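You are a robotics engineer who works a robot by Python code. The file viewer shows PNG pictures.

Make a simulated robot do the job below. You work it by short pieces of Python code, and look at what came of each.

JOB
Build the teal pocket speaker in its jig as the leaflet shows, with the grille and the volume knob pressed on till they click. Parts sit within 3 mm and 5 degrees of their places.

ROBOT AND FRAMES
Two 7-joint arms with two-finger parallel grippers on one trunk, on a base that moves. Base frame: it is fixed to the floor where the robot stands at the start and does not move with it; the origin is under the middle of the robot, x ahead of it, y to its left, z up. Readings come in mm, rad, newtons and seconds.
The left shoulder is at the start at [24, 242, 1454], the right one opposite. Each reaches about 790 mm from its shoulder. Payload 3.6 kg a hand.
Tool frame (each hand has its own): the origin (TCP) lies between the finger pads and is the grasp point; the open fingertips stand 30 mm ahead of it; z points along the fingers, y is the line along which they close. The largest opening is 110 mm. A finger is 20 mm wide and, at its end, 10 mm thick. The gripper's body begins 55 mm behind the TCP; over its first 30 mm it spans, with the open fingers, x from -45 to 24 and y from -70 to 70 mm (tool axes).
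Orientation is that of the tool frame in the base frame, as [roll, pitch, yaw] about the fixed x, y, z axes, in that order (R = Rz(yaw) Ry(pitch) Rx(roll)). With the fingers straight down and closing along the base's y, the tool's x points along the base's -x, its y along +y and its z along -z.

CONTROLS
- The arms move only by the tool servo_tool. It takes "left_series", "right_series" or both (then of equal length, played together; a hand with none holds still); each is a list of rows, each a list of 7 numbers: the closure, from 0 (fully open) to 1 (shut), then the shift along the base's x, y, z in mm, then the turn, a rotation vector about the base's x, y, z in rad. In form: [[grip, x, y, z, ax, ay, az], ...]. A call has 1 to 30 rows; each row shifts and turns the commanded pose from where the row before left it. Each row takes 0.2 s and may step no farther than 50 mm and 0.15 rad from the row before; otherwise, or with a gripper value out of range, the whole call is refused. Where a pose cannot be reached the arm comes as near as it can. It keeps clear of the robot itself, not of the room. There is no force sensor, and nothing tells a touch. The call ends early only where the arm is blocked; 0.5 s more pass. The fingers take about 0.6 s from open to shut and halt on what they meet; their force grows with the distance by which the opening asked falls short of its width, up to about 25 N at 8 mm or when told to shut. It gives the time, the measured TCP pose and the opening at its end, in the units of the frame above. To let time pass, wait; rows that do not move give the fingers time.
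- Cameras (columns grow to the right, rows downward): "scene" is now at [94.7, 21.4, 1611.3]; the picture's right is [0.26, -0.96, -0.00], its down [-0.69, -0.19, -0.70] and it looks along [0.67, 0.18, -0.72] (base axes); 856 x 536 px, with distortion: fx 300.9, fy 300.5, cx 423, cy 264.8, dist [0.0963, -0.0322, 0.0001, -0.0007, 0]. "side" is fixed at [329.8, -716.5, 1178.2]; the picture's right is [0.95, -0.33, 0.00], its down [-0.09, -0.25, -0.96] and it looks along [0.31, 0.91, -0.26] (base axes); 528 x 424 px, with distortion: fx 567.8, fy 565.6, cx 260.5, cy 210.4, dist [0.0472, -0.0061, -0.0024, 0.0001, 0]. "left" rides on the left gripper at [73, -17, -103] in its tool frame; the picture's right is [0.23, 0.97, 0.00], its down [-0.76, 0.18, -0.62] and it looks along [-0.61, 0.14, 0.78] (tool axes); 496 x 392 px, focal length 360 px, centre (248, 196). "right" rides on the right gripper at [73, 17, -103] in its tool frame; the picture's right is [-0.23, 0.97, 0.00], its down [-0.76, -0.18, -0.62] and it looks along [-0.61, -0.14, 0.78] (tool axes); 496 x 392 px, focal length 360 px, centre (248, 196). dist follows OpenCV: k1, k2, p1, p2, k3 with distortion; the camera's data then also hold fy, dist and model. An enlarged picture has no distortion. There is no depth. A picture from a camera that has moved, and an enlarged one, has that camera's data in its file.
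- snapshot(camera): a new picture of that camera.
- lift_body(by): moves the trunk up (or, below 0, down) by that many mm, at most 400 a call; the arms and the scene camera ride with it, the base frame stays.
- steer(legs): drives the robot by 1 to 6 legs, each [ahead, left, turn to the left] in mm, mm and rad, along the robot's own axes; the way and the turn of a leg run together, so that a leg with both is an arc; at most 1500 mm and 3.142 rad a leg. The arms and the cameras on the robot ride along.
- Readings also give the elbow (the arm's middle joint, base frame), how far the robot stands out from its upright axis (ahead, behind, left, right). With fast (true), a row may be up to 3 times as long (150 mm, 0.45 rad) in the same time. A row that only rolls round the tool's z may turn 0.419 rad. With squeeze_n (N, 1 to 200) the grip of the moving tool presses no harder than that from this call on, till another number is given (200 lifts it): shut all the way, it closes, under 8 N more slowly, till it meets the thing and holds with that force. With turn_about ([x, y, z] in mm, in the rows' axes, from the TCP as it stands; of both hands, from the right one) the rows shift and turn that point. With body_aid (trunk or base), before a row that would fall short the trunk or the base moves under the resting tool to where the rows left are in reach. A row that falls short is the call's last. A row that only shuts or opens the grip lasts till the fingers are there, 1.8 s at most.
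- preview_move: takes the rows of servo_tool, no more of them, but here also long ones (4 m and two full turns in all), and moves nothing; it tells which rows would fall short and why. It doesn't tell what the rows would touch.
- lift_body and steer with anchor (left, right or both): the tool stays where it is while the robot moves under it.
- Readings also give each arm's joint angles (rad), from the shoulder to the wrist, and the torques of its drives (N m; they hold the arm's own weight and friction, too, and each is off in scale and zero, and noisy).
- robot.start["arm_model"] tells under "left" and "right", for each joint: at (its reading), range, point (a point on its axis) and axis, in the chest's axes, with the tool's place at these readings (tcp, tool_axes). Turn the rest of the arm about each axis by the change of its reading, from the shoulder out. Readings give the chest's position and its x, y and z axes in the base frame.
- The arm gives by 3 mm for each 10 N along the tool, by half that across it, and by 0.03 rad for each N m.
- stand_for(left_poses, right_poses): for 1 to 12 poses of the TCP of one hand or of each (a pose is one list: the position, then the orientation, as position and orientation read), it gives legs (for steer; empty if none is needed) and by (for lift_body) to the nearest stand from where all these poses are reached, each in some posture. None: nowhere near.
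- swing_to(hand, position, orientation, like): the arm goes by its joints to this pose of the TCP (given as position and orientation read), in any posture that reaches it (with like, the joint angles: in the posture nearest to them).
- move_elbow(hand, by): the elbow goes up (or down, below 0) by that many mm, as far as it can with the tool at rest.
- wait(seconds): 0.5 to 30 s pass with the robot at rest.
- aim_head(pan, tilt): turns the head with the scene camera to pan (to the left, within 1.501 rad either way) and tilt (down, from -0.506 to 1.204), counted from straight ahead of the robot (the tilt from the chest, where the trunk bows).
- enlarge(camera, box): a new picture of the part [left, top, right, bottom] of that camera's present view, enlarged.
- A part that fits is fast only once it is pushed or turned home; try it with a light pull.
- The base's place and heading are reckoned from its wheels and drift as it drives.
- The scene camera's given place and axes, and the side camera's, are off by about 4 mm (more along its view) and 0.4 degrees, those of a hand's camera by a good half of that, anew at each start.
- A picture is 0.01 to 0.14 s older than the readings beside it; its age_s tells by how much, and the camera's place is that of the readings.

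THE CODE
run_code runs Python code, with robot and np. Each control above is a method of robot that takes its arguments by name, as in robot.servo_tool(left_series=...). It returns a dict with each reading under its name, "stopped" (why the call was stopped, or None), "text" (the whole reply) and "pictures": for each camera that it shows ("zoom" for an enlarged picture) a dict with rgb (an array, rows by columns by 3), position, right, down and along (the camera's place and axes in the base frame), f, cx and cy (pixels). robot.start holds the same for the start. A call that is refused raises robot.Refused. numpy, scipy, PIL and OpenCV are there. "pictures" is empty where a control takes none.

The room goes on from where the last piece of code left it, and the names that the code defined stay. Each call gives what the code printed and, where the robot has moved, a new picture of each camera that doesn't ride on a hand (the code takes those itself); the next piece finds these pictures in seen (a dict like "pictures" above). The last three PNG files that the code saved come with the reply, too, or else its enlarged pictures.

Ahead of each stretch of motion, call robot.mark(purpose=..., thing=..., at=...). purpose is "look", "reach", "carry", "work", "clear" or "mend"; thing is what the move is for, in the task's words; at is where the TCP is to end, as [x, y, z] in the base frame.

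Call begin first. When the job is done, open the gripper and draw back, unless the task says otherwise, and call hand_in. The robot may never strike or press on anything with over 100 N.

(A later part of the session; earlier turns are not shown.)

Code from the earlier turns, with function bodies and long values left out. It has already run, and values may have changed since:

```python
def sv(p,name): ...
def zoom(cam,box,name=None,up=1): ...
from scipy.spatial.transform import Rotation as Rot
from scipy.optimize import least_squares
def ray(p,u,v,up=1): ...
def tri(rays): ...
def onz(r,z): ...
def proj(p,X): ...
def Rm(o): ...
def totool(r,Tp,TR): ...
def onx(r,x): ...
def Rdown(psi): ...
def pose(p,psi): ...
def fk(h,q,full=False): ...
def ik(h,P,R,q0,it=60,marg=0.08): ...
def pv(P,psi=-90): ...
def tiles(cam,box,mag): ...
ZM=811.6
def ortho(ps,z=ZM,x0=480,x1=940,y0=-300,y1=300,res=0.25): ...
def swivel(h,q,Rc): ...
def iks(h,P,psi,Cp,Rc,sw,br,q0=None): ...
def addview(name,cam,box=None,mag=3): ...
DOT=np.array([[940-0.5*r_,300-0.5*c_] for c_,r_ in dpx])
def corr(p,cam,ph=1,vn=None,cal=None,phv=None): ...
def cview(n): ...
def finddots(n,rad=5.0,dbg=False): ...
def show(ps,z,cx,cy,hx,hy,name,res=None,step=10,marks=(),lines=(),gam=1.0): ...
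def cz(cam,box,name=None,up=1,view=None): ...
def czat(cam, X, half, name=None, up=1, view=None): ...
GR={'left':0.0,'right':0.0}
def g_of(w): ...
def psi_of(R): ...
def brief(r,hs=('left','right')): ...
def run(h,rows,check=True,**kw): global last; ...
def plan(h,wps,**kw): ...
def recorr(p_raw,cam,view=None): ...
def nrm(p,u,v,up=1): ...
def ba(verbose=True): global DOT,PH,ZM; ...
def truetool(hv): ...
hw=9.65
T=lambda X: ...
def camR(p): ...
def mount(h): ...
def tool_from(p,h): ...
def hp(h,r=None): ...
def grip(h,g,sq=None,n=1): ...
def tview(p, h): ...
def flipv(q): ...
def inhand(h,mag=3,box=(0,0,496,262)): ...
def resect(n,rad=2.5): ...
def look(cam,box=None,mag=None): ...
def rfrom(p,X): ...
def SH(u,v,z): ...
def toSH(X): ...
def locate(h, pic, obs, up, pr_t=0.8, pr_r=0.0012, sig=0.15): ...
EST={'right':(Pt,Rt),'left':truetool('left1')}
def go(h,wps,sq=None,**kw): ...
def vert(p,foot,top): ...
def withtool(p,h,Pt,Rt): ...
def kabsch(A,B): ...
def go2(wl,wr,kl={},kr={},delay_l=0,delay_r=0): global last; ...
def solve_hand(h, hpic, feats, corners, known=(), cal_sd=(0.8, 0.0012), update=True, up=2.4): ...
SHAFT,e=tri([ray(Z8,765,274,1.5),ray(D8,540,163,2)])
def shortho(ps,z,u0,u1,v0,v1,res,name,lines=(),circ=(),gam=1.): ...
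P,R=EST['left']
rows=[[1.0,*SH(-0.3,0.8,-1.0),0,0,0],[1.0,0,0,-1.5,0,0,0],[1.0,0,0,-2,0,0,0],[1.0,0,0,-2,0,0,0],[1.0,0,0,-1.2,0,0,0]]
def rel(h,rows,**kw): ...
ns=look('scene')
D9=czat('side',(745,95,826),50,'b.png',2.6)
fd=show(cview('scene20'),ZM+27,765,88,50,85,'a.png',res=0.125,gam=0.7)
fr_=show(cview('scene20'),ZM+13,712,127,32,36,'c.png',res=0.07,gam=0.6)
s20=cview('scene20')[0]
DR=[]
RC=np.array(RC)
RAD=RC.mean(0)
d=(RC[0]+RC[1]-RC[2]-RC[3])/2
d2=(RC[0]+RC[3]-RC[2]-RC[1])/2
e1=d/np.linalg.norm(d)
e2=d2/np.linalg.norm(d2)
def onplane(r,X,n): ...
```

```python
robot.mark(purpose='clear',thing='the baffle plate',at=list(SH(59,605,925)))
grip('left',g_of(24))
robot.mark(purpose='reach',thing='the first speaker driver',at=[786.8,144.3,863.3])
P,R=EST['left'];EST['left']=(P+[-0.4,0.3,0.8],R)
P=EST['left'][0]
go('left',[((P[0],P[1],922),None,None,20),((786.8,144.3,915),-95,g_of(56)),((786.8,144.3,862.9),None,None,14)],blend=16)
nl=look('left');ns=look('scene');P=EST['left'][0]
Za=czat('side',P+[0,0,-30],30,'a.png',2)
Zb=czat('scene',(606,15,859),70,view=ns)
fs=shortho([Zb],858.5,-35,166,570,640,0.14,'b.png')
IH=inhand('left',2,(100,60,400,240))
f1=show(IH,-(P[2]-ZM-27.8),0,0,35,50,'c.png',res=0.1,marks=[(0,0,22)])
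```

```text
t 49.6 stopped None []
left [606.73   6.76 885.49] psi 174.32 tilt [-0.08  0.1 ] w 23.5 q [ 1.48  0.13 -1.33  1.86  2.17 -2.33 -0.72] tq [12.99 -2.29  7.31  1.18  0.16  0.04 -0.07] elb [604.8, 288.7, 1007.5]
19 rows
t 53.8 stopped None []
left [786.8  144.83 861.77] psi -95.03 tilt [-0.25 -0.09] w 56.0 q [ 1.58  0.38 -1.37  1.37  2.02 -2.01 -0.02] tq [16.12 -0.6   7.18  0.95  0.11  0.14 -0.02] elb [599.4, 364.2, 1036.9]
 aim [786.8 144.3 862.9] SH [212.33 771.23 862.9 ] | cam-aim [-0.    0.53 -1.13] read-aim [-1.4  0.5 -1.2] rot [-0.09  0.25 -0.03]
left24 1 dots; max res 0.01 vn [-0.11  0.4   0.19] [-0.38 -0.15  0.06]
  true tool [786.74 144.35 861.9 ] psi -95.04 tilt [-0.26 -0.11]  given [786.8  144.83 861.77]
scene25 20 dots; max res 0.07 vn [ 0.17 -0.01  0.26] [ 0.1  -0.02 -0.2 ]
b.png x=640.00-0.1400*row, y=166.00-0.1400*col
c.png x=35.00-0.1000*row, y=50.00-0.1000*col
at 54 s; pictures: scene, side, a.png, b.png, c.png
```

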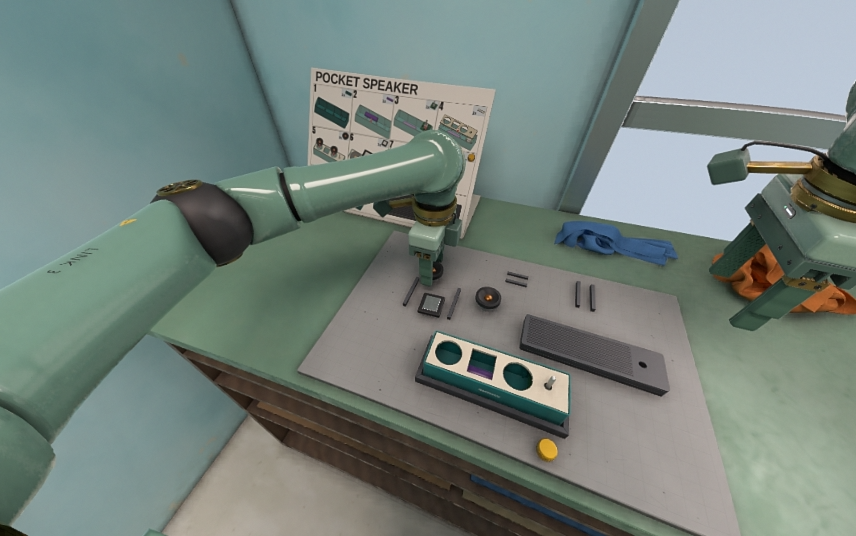

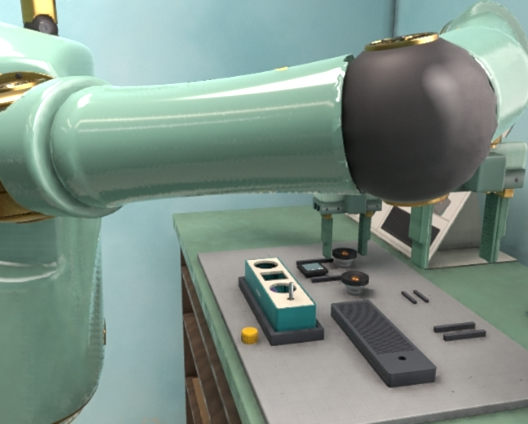

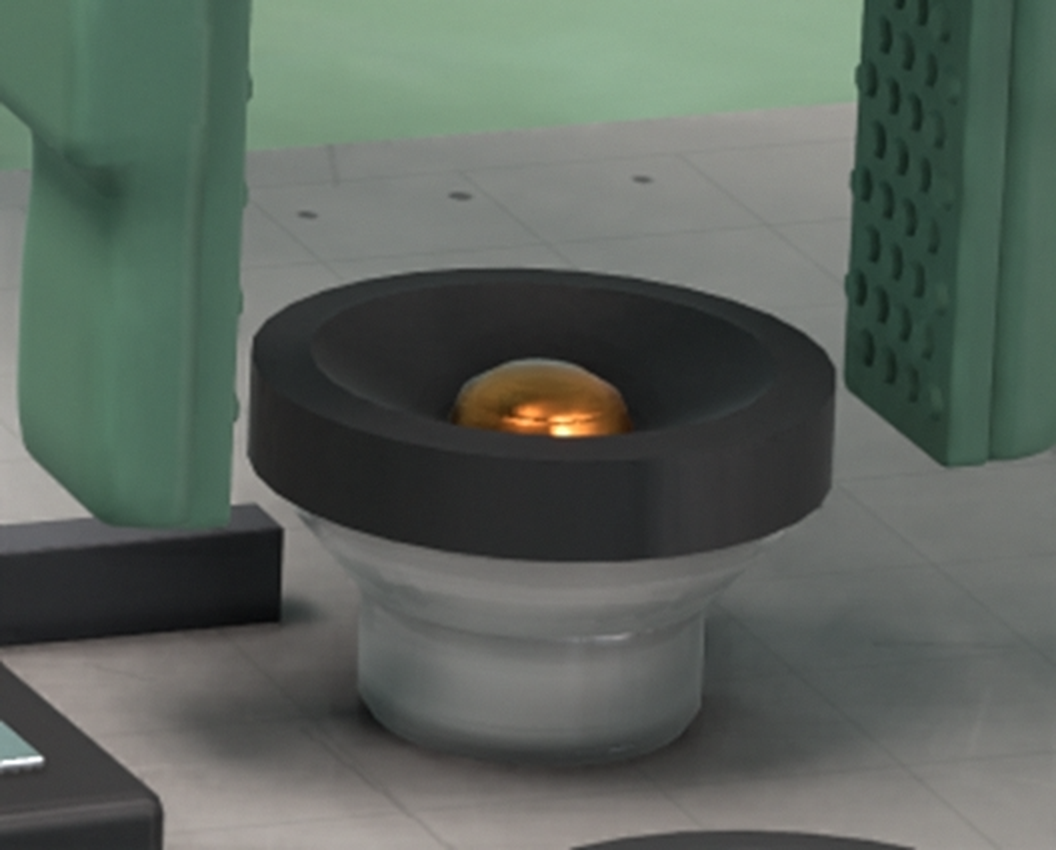

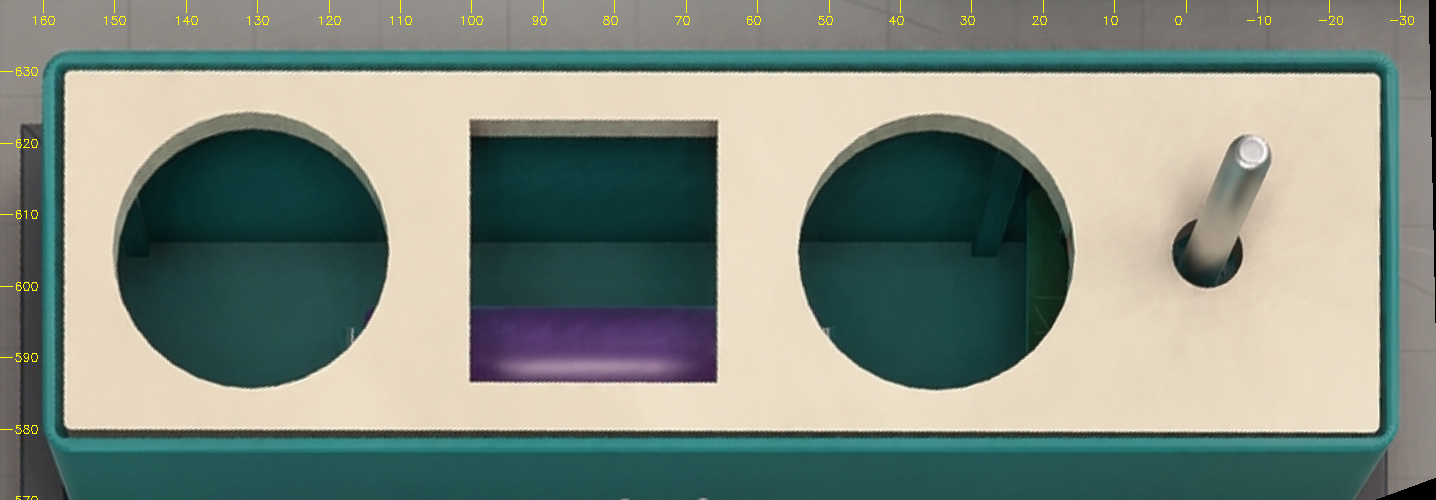

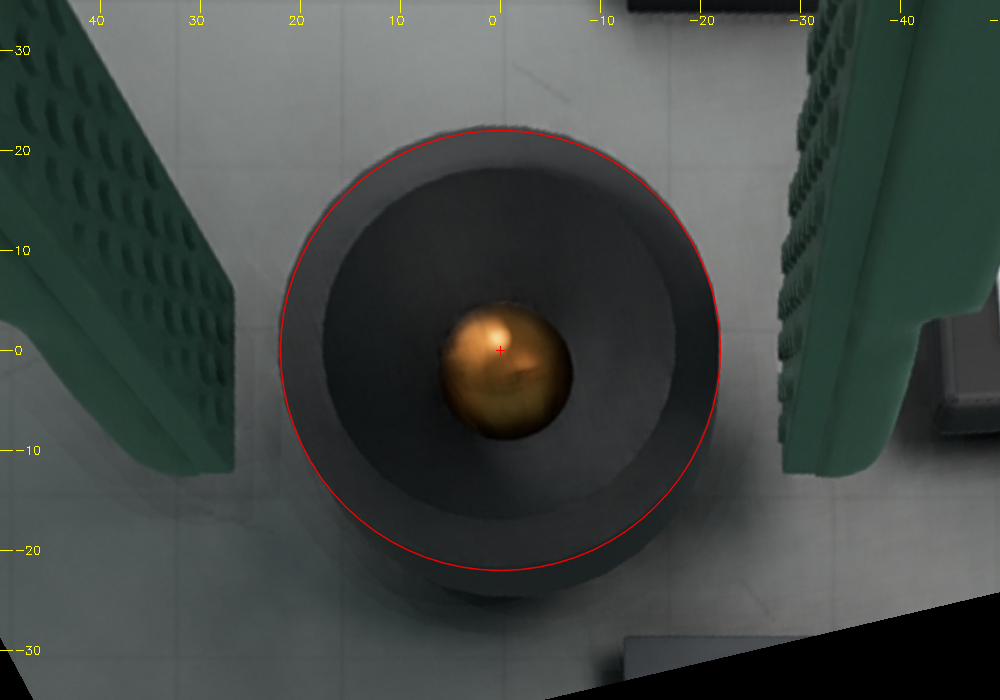

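```python
Pt,Rt=truetool(nl)
def sidecheck(Pt,Rt,pic,items,up=2):
    for t_,uv in items:
        X=Pt+Rt@np.array(t_);o,d=ray(pic,*uv,up);print('miss',(o+d*((X-o)@d))-X)
sidecheck(Pt,Rt,Za,[((-hw,28.8,30),(947,464)),((hw,28.8,30),(845,385)),((-hw,-28.8,30),(229,527))])
EST['left']=(Pt,Rt)
r=rel('left',[[GR['left'],0,0,1.2,0,0,0],[1.0,0,0,0,0,0,0]],squeeze_n=15)
if 40<r['left_gripper_width']<46:
    robot.mark(purpose='carry',thing='the first speaker driver',at=list(SH(130.85,605,891)))
    P=EST['left'][0]
    go('left',[((P[0],P[1],935),None,None,22),(SH(130.85,605.2,935),-95,None,32),(SH(130.85,605.2,901),None,None,10)],blend=20)
    ns=look('scene');P=EST['left'][0]
    Za=czat('side',P+[0,0,-30],30,'a.png',2)
    Zb=czat('scene',P+[0,0,-30],40,'b.png',1.5,view=ns)
    Zc=cz('left',[100,40,420,260],'c.png',2.4)
```

```text
miss [ 0.2  -0.23 -0.29]
miss [ 0.22 -0.34 -0.54]
miss [ 0.14 -0.28 -0.52]
t 55.1 stopped None []
left [785.55 144.24 864.05] psi -95.00 tilt [-0.08  0.03] w 42.6 q [ 1.58  0.38 -1.37  1.37  2.02 -2.02 -0.02] tq [15.51 -1.36  7.1   0.41  0.24  0.06 -0.09] elb [599.7, 366.5, 1042.7]
 aim [786.74 144.35 863.1 ] SH [212.37 771.16 863.1 ] | cam-aim [-1.18 -0.11  0.95] read-aim [-1.84  0.05  0.9 ] rot [ 0.14 -0.18  0.04]
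14 rows
t 58.3 stopped None []
left [612.26  77.24 901.29] psi -95.09 tilt [-0.23 -0.02] w 42.7 q [ 1.73  0.39 -1.52  2.02  2.17 -1.98  0.63] tq [12.68 -0.66  7.56 -0.1   0.06  0.14 -0.01] elb [607.0, 366.5, 1078.3]
 aim [614.3   77.61 901.  ] SH [130.85 605.2  901.  ] | cam-aim [-2.04 -0.37  0.29] read-aim [0.2  0.19 1.6 ] rot [-0.02  0.23 -0.09]
scene26 18 dots; max res 0.06 vn [ 0.05 -0.01  0.22] [ 0.07  0.01 -0.22]
at 58 s; pictures: scene, side, a.png, b.png, c.png
```

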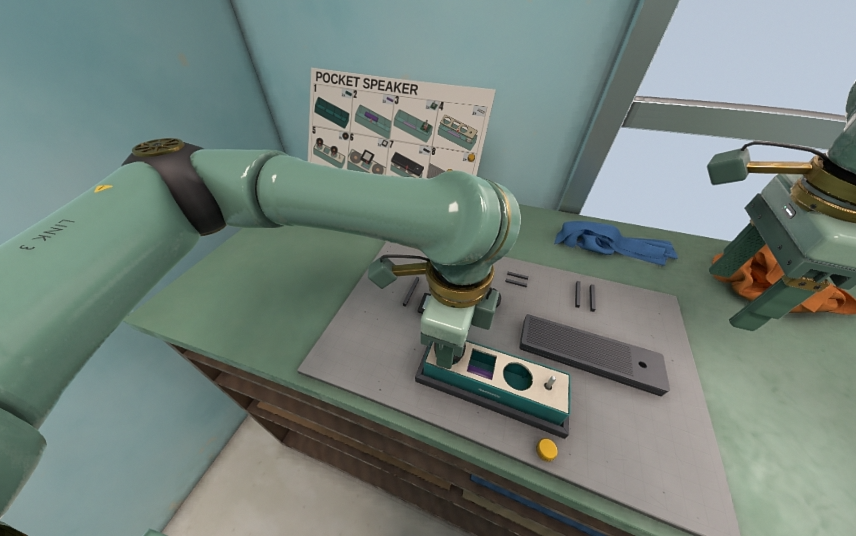

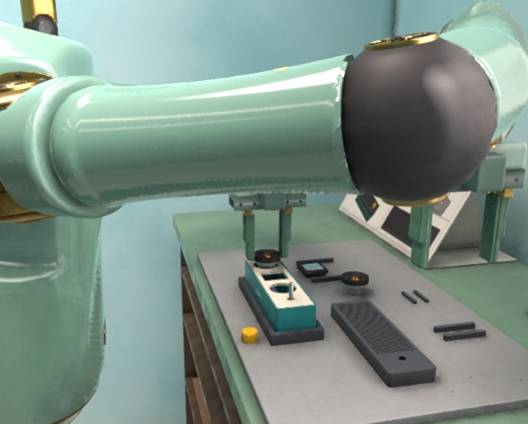

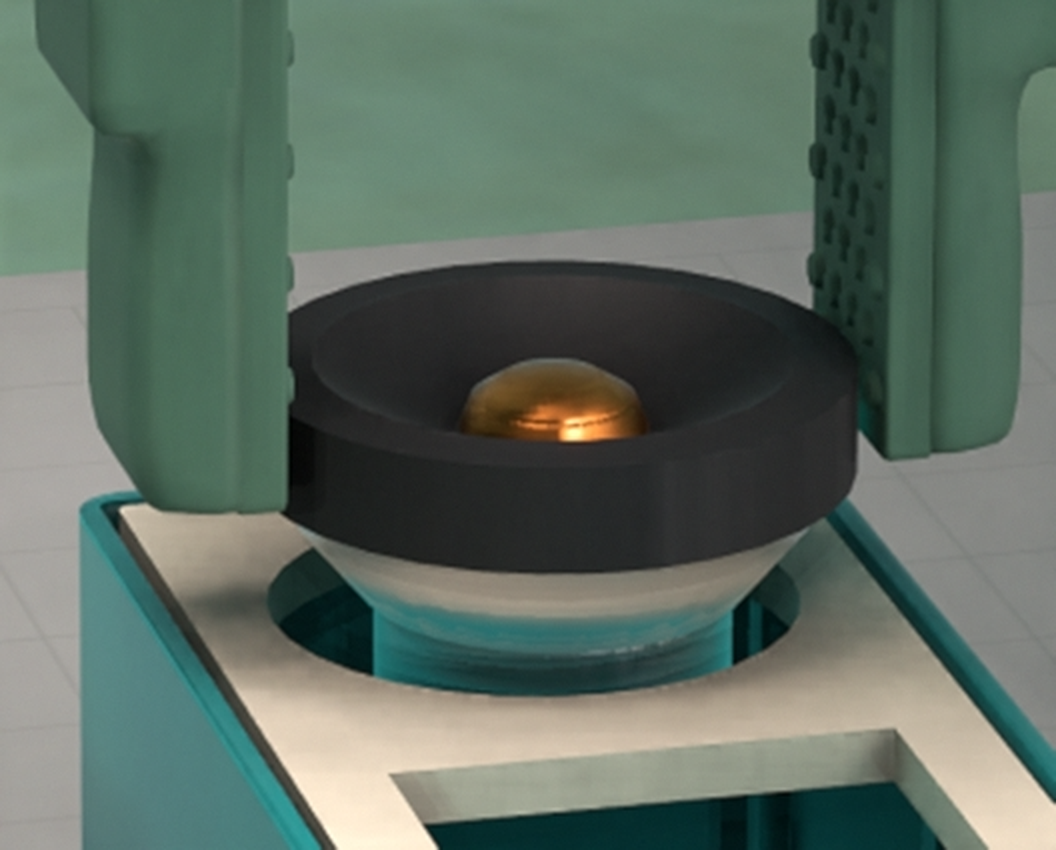

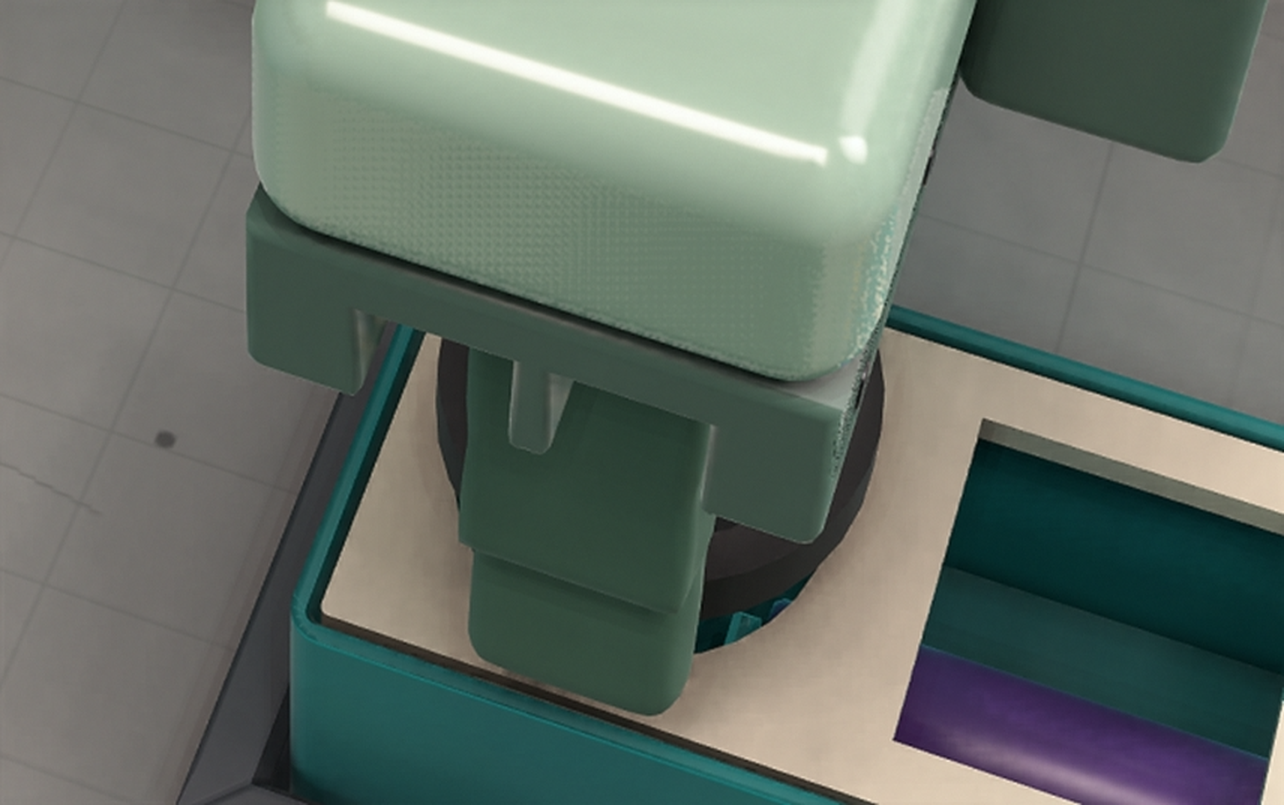

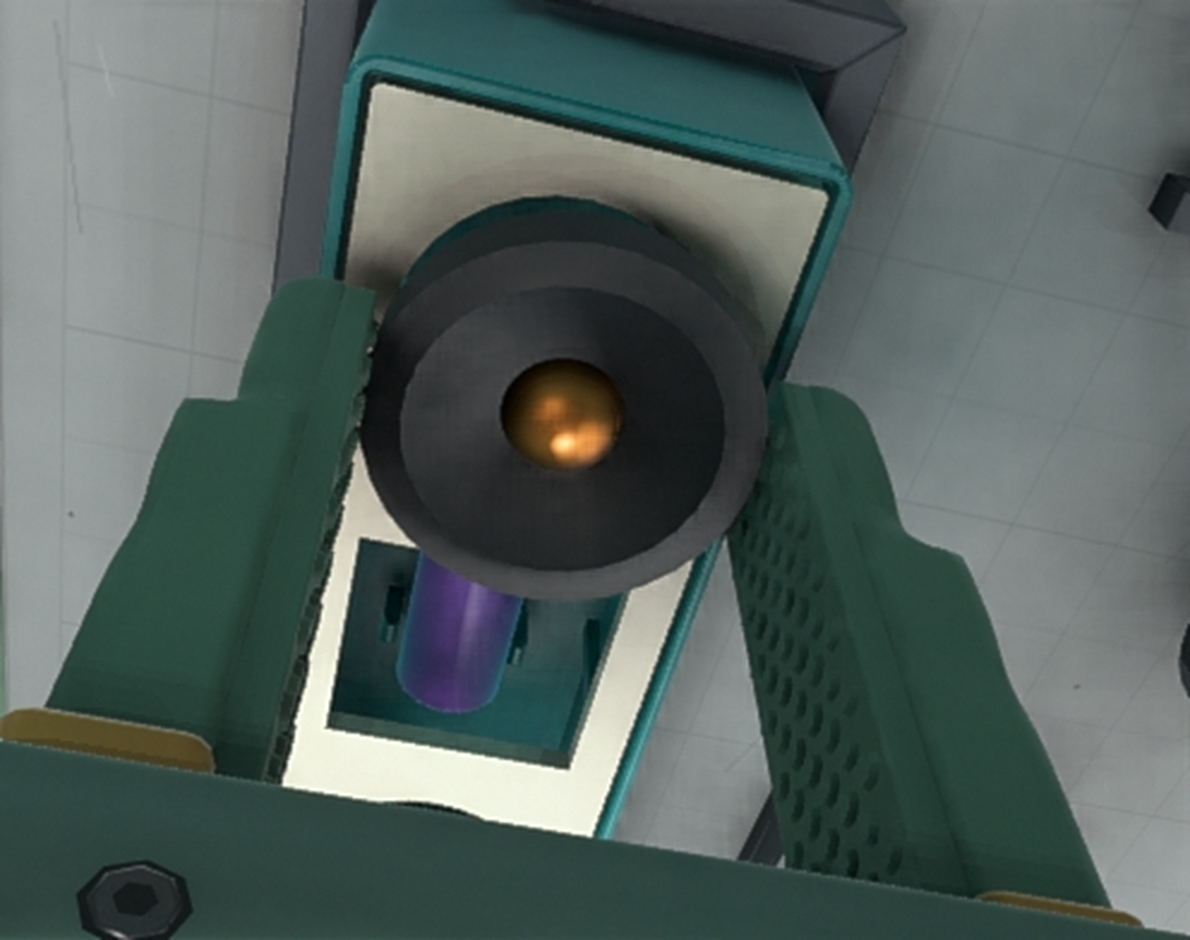

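```python
zb_=858.5
BF={'nl':SH(157.0,580.1,zb_),'fl':SH(157.0,630.0,zb_),'sq nl':SH(100.2,586.65,zb_),'sq nr':SH(65.6,586.5,zb_),'sq fr':SH(65.6,623.1,zb_),'sq fl':SH(100.2,623.25,zb_)}
Pt,Rt=locate('left',Zc,[(374,81,BF['nl']),(829,191,BF['fl']),(358,537,BF['sq nl']),(327,729,BF['sq nr']),(571,769,BF['sq fr']),(1077,687,[*DOT[9],ZM])],2.4)
Zh=withtool(Zc,'left',Pt,Rt)
def circfit(items,X0,r=22.):
    # items: (pic,u,v,up) on a level circle
    def f(x):
        return [np.linalg.norm((onz(ray(*a),x[2])-x)[:2])-r for a in items]
    o=least_squares(f,X0);print('circle res',o.fun);return o.x
C=circfit([(Zh,563,241,2.4),(Zh,767,425,2.4),(Zh,565,600,2.4),(Zh,362,425,2.4),(Za,555,260,2),(Za,555,467,2),(Za,857,364,2)],Pt+[0,0,-25])
print('driver top centre',toSH(C),'rim bottom above baffle',C[2]-7.8-zb_,'tips above rim bottom',Pt[2]-30-(C[2]-7.8))
```

```text
res [ 2.9   3.88 -3.37  5.86 -1.13 -0.11 -4.02 -1.29 -6.58  0.1  12.02 -8.19] 
 tool SH [136.34 604.52 912.74] psi -90.96 tilt [0.95 2.42] given SH [130.31 603.2  901.29]
circle res [ 1.28  2.04  1.45  1.42 -0.1   0.28 -0.53]
driver top centre [132.19 607.02 876.33] rim bottom above baffle 10.03420735723546 tips above rim bottom 14.20670772921028
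at 58 s; pictures: none, as the robot has not moved
```

```python
Pt,Rt=locate('left',Zc,[(374,81,BF['nl']),(829,191,BF['fl']),(358,537,BF['sq nl']),(327,729,BF['sq nr']),(571,769,BF['sq fr'])],2.4)
Zh=withtool(Zc,'left',Pt,Rt)
C=circfit([(Zh,563,241,2.4),(Zh,767,425,2.4),(Zh,565,600,2.4),(Zh,362,425,2.4),(Za,555,260,2),(Za,555,467,2),(Za,857,364,2)],Pt+[0,0,-25])
print('driver top centre',toSH(C),'rim bottom above baffle',C[2]-7.8-zb_,'tips above rim bottom',Pt[2]-30-(C[2]-7.8))
```

```text
res [ 0.1   0.05  0.07 -0.04  0.31 -0.04 -0.17 -0.09 -0.19  0.14] 
 tool SH [130.35 606.34 901.32] psi -95.14 tilt [-0.16 -0.03] given SH [130.31 603.2  901.29]
circle res [-0.22 -0.19 -0.11 -0.41  0.07  0.04 -0.27]
driver top centre [130.82 606.36 876.79] rim bottom above baffle 10.494638831386851 tips above rim bottom 2.3261063412481917
at 58 s; pictures: none, as the robot has not moved
```

```python
EST['left']=(Pt,Rt)
P2=Pt+SH(0,-1.2,0)
go('left',[(P2+[0,0,-4],None,None,4),(P2+[0,0,-10.7],None,None,3)])
P=EST['left'][0]
Za=czat('side',P+[0,0,-28],30,'a.png',2)
Zc=cz('left',[100,40,420,260],'c.png',2.4)
```

```text
4 rows
t 59.4 stopped None []
left [612.12  76.8  891.72] psi -95.09 tilt [-0.19 -0.04] w 42.7 q [ 1.71  0.39 -1.53  2.03  2.14 -1.97  0.63] tq [12.34 -1.55  7.29  0.23  0.11  0.16 -0.01] elb [603.4, 366.4, 1073.9]
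 aim [614.2   77.11 890.62] SH [130.35 605.14 890.62] | cam-aim [-2.08 -0.31  1.1 ] read-aim [-0.8   0.79  1.98] rot [-0.01  0.03  0.04]
at 59 s; pictures: scene, side, a.png, c.png
```

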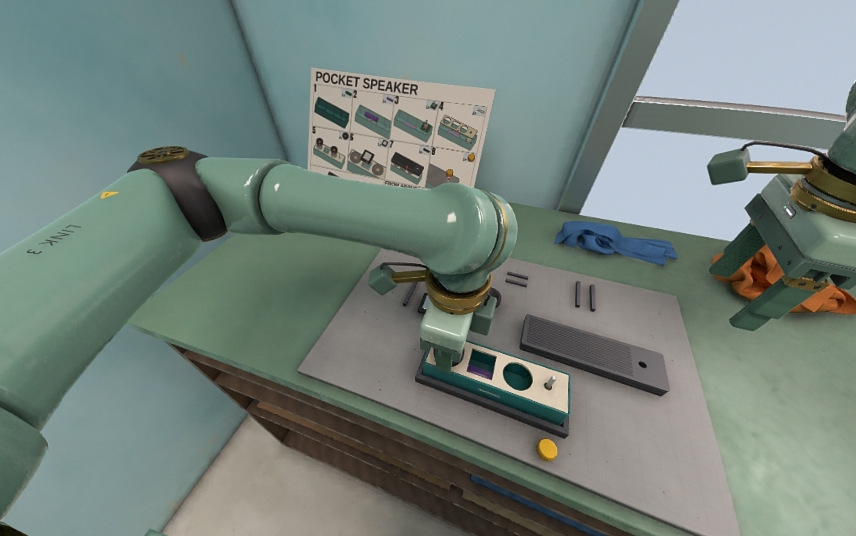

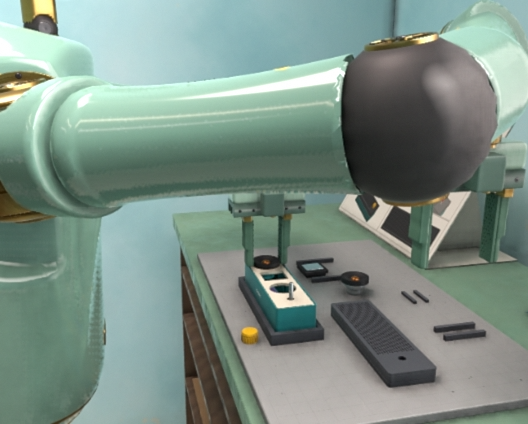

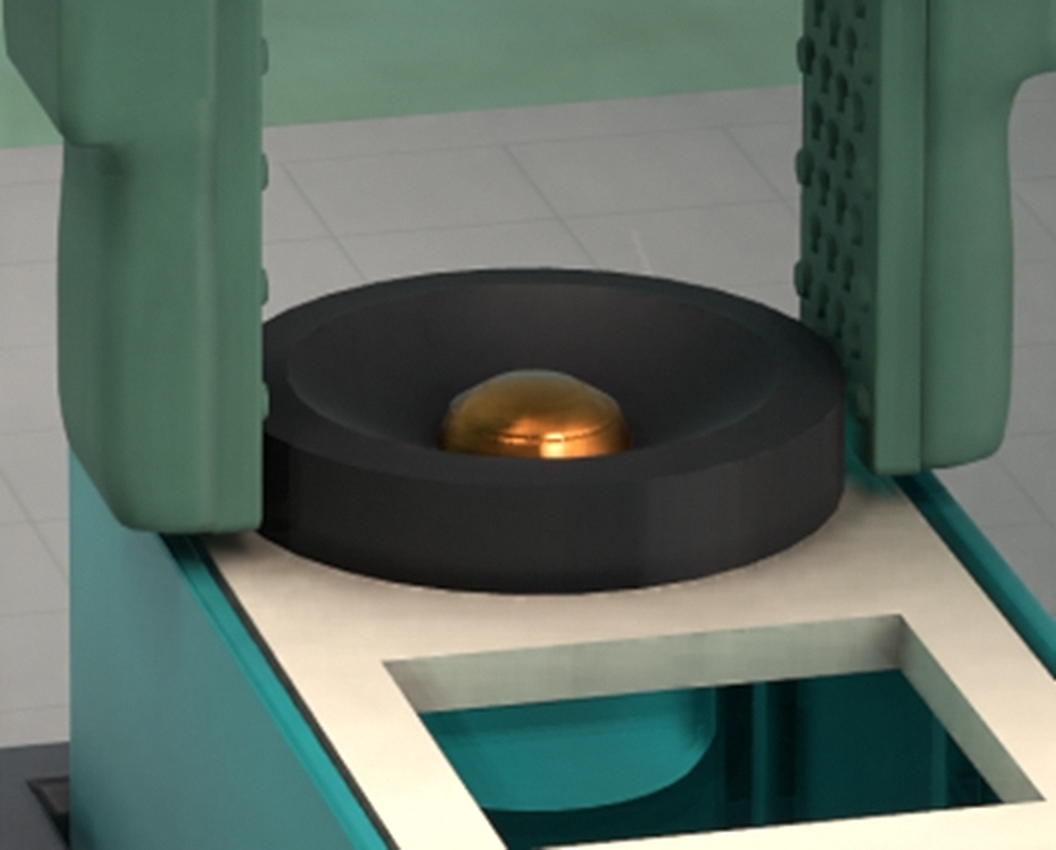

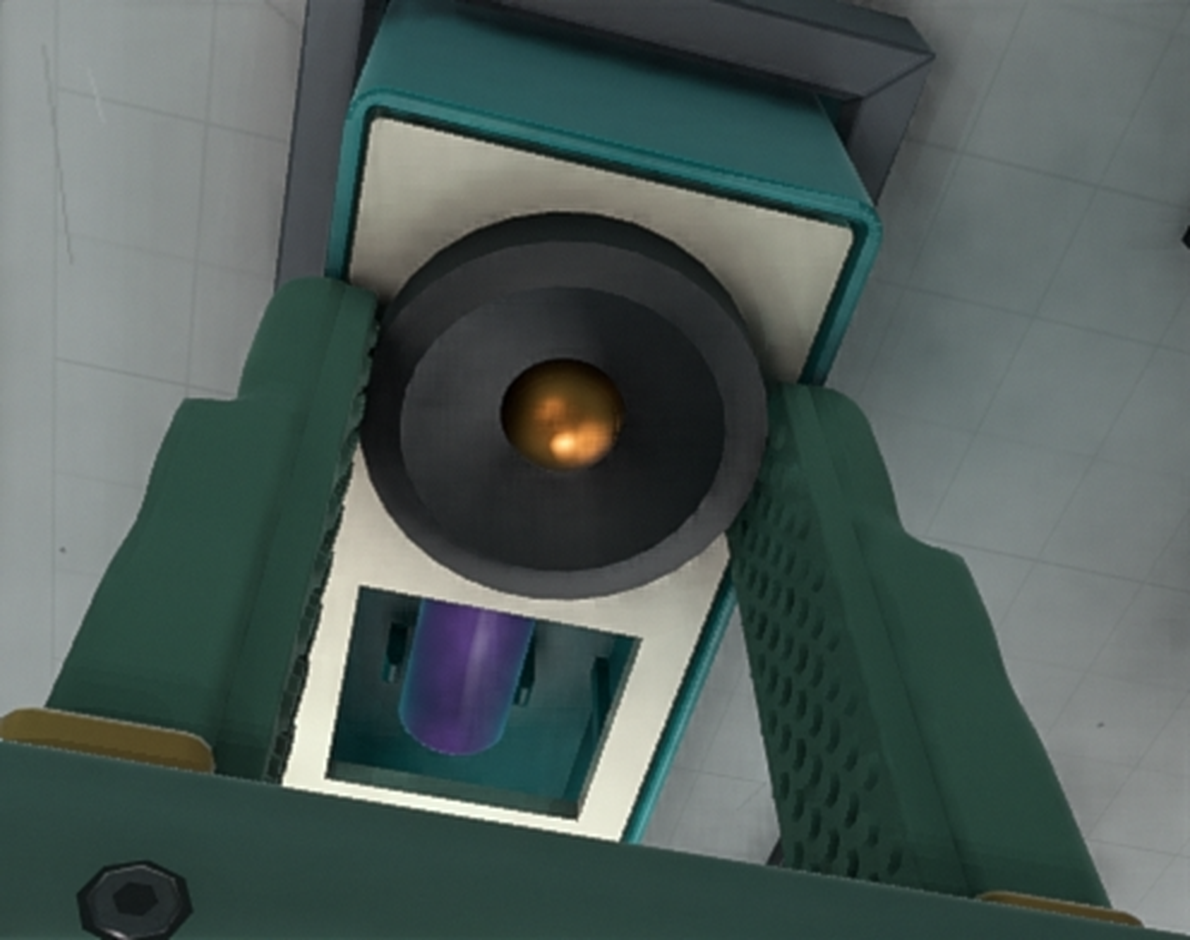

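```python
robot.mark(purpose='clear',thing='the first speaker driver',at=list(SH(130.4,605,918)))
grip('left',g_of(56))
robot.mark(purpose='reach',thing='the second speaker driver',at=[747.6,32.8,863.3])
P=EST['left'][0]
go('left',[((P[0],P[1],920),None,None,16),((747.6,32.8,912),-95,None),((747.6,32.8,863.8),None,None,14)],blend=13)
nl=look('left');ns=look('scene');P=EST['left'][0]
Za=czat('side',P+[0,0,-30],30,'a.png',2)
Zb=czat('scene',(606,15,859),70,view=ns)
fs=shortho([Zb],866.3,-35,166,570,640,0.14,'b.png',circ=[(605.0,130.85,22)])
IH=inhand('left',2,(100,60,400,240))
f1=show(IH,-(P[2]-ZM-27.8),0,0,35,50,'c.png',res=0.1,marks=[(0,0,22)])
```

```text
t 60.0 stopped None []
left [612.11  78.77 891.52] psi -95.10 tilt [-0.14 -0.11] w 56.7 q [ 1.71  0.39 -1.53  2.03  2.14 -1.97  0.63] tq [12.71 -1.19  7.3  -0.23  0.16  0.05 -0.04] elb [604.5, 368.1, 1072.0]
11 rows
t 62.6 stopped None []
left [746.26  34.17 863.07] psi -95.08 tilt [0.26 0.22] w 56.7 q [ 1.62  0.14 -1.45  1.35  2.02 -1.99  0.19] tq [15.67 -2.35  7.19  0.72  0.08  0.1   0.  ] elb [612.9, 291.9, 1045.8]
 aim [747.6  32.8 863.8] SH [ 97.83 741.9  863.8 ] | cam-aim [-1.34  1.37 -0.73] read-aim [-0.7  1.2  1. ] rot [ 0.22 -0.26 -0.08]
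left27 2 dots; max res 0.02 vn [0.53 1.22 0.19] [-0.58  0.01  0.72]
  true tool [746.95  33.13 863.72] psi -95.11 tilt [0.3  0.19]  given [746.26  34.17 863.07]
scene28 17 dots; max res 0.07 vn [ 0.32 -0.03  0.18] [ 0.07 -0.04 -0.04]
b.png x=640.00-0.1400*row, y=166.00-0.1400*col
c.png x=35.00-0.1000*row, y=50.00-0.1000*col
at 63 s; pictures: scene, side, a.png, b.png, c.png
```

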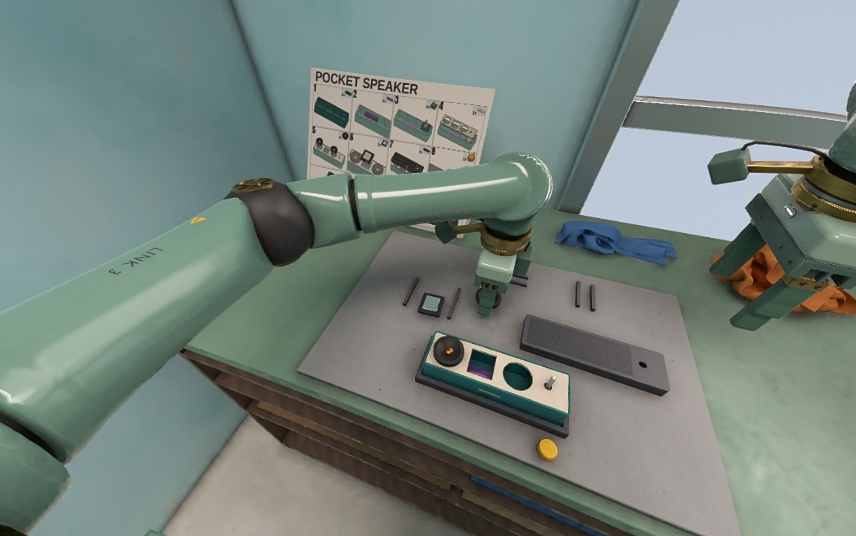

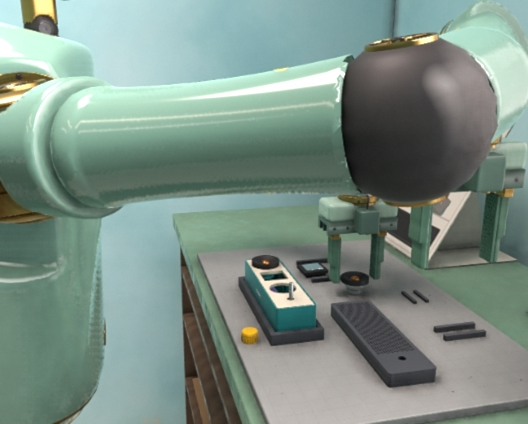

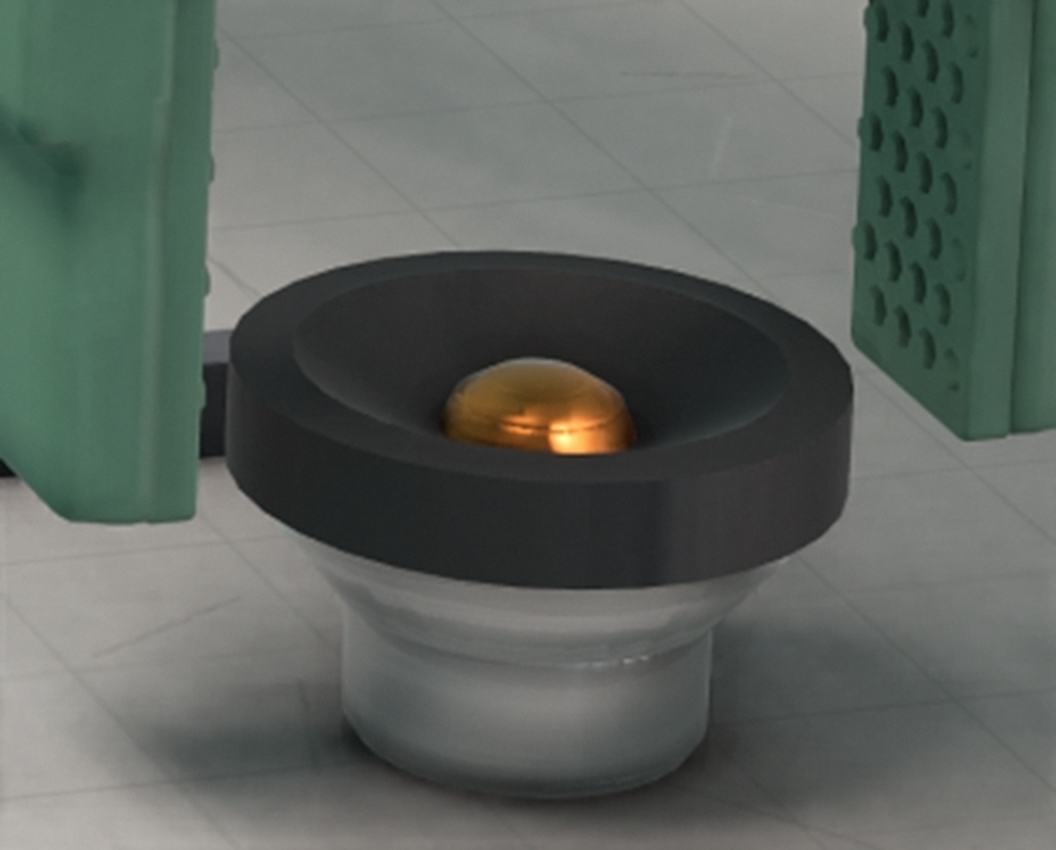

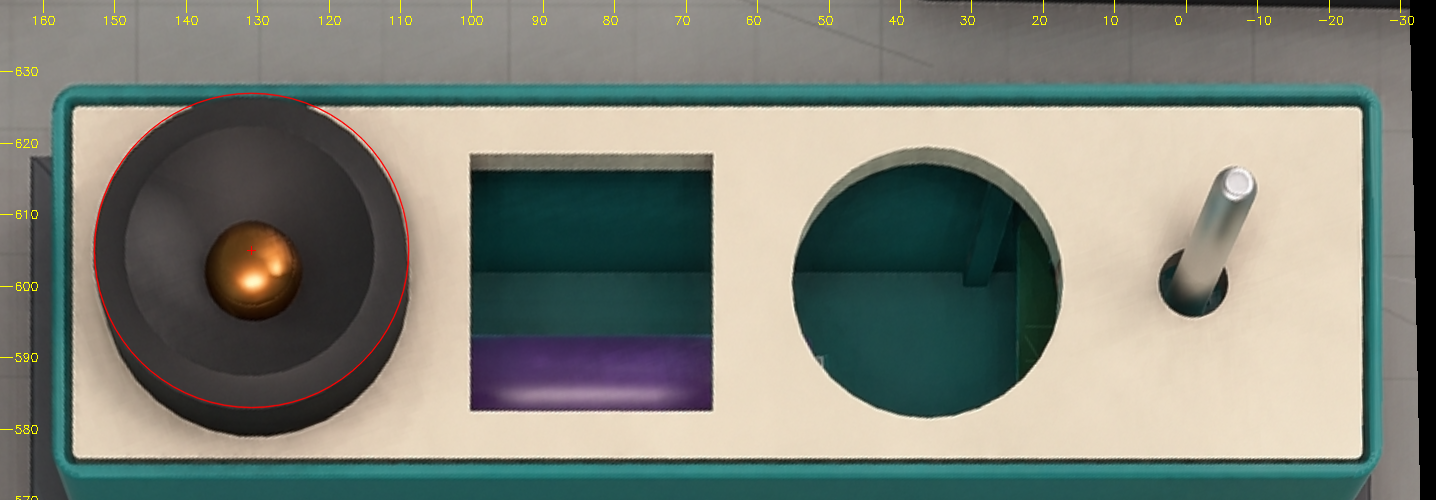

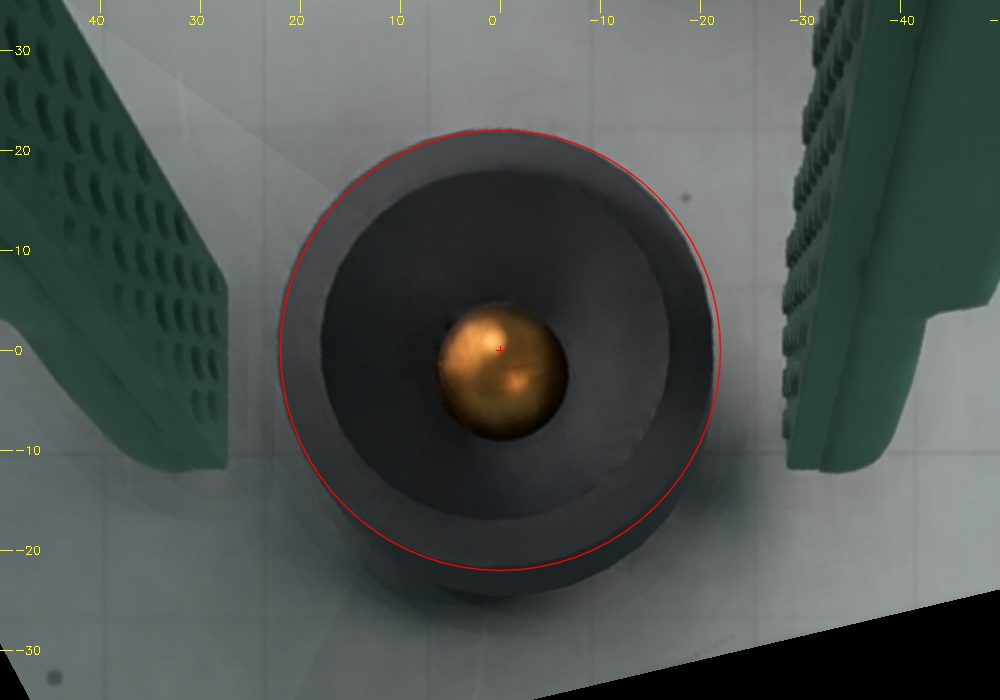

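```python
Pt,Rt=truetool(nl);EST['left']=(Pt,Rt)
r=grip('left',1.0,15)
if 40<r['left_gripper_width']<46:
    robot.mark(purpose='carry',thing='the second speaker driver',at=list(SH(35,604.7,891)))
    P=EST['left'][0]
    go('left',[((P[0],P[1],935),None,None,22),(SH(34.9,604.0,935),-95,None,32),(SH(34.9,604.0,901),None,None,10)],blend=20)
    P=EST['left'][0]
    Za=czat('side',P+[0,0,-30],30,'a.png',2)
    Zc=cz('left',[100,40,420,260],'c.png',2.4)
```

```text
t 63.8 stopped None []
left [746.95  32.88 864.36] psi -95.14 tilt [0.08 0.12] w 42.4 q [ 1.62  0.14 -1.45  1.34  2.02 -1.99  0.19] tq [16.05 -1.53  7.55  0.56  0.21  0.05 -0.06] elb [612.9, 291.9, 1045.8]
13 rows
t 66.9 stopped None []
left [603.88 -16.84 901.95] psi -95.02 tilt [-0.16  0.09] w 42.4 q [ 1.75  0.08 -1.55  1.8   2.16 -1.96  0.7 ] tq [12.68 -0.71  7.84 -0.43  0.05  0.1  -0.01] elb [616.0, 274.4, 1081.1]
 aim [604.74 -17.87 901.  ] SH [ 34.9 604.  901. ] | cam-aim [-0.87  1.03  0.95] read-aim [-1.24  0.27  0.4 ] rot [ 0.09  0.16 -0.02]
at 67 s; pictures: scene, side, a.png, c.png
```

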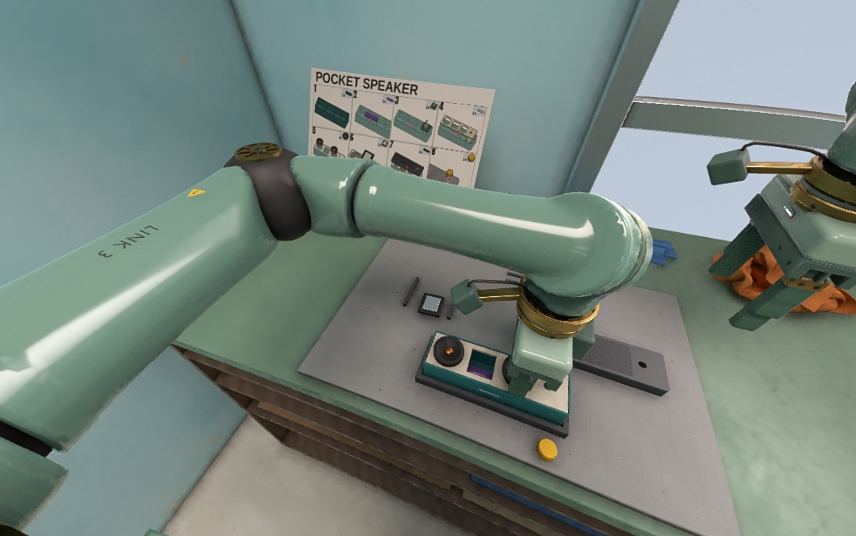

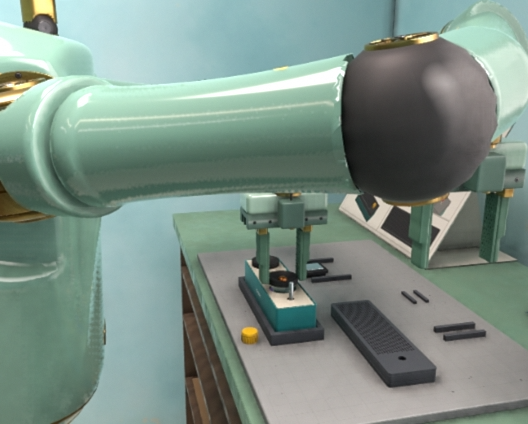

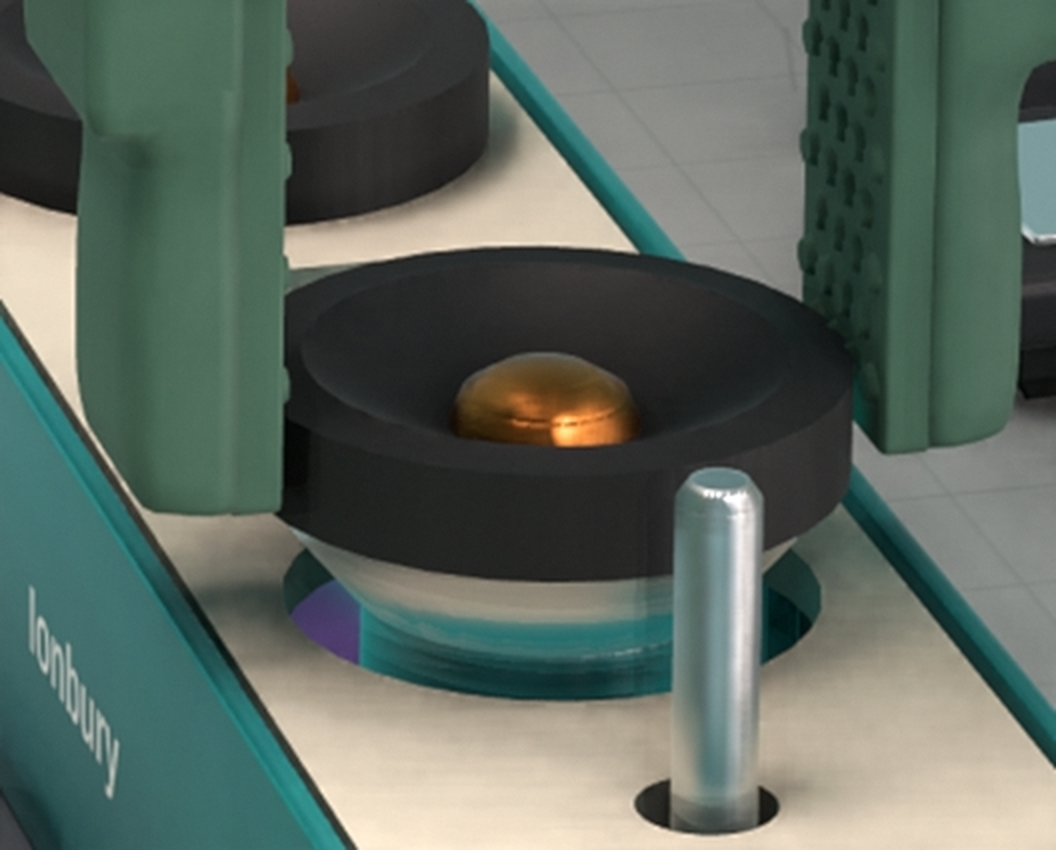

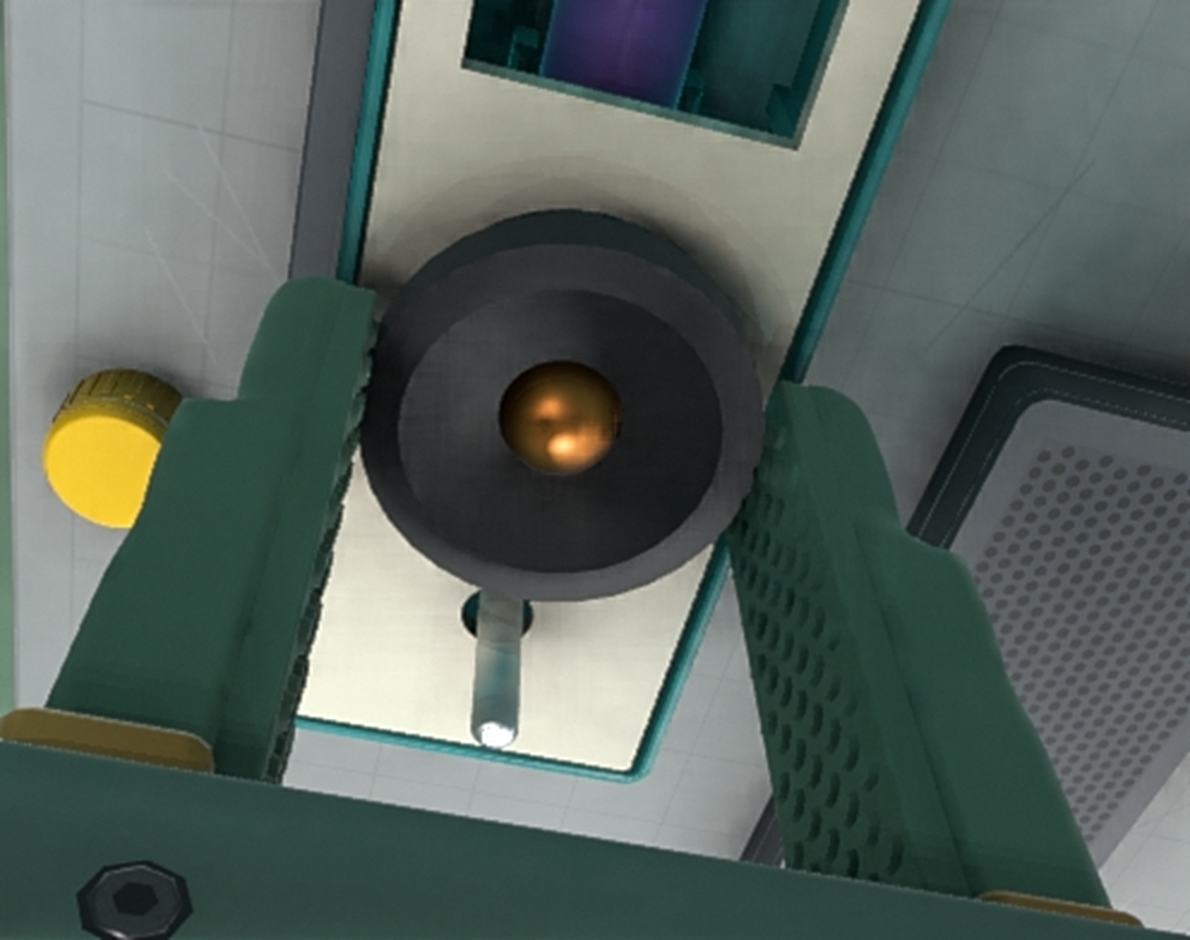

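```python
BF['fr']=SH(-27.1,629.6,zb_)
Pt,Rt=locate('left',Zc,[(461,68,BF['sq nr']),(798,150,BF['sq fr']),(632,771,BF['fr']),(495,734,SHAFT)],2.4)
Zh=withtool(Zc,'left',Pt,Rt)
C=circfit([(Zh,561,243,2.4),(Zh,764,425,2.4),(Zh,565,602,2.4),(Zh,361,425,2.4),(Za,545,246,2),(Za,545,473,2),(Za,854,362,2)],Pt+[0,0,-25])
c=toSH(C);gap=C[2]-7.8-zb_;print('driver top centre',c,'gap',gap)
d=SH(35.0-c[0],604.7-c[1],0)
if np.linalg.norm(d)<2.5 and 8<gap<13:
    EST['left']=(Pt,Rt);P2=Pt+d
    go('left',[(P2+[0,0,-4],None,None,4),(P2+[0,0,-gap-0.3],None,None,3)])
    P=EST['left'][0]
    Za=czat('side',P+[0,0,-28],30,'a.png',2)
    ns=look('scene')
    fr2=show([czat('scene',RAD,30,view=ns)],RAD[2],712,127,32,36,'c.png',res=0.07,gam=0.6,lines=[RC])
```

```text
res [ 0.23 -0.01  0.11 -0.01 -0.38 -0.2   0.08  0.22] 
 tool SH [ 35.55 604.1  901.62] psi -95.12 tilt [-0.16  0.12] given SH [ 35.85 603.05 901.95]
circle res [-0.09 -0.24 -0.02 -0.34 -0.45 -0.5  -0.15]
driver top centre [ 35.49 604.1  876.54] gap 10.23784384420378
4 rows
t 67.8 stopped None []
left [603.21 -18.   892.45] psi -95.01 tilt [-0.09 -0.05] w 42.4 q [ 1.72  0.08 -1.55  1.79  2.13 -1.95  0.69] tq [11.89 -0.74  6.85 -0.94 -0.12 -0.02 -0.07] elb [617.0, 270.3, 1077.5]
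 aim [605.46 -17.77 891.08] SH [ 35.06 604.7  891.08] | cam-aim [-2.25 -0.22  1.37] read-aim [-0.86  0.17  1.52] rot [-0.17 -0.07  0.1 ]
scene29 16 dots; max res 0.06 vn [ 0.27 -0.01  0.29] [ 0.03 -0.03 -0.14]
c.png x=744.00-0.0700*row, y=163.00-0.0700*col
at 68 s; pictures: scene, side, a.png, c.png
```

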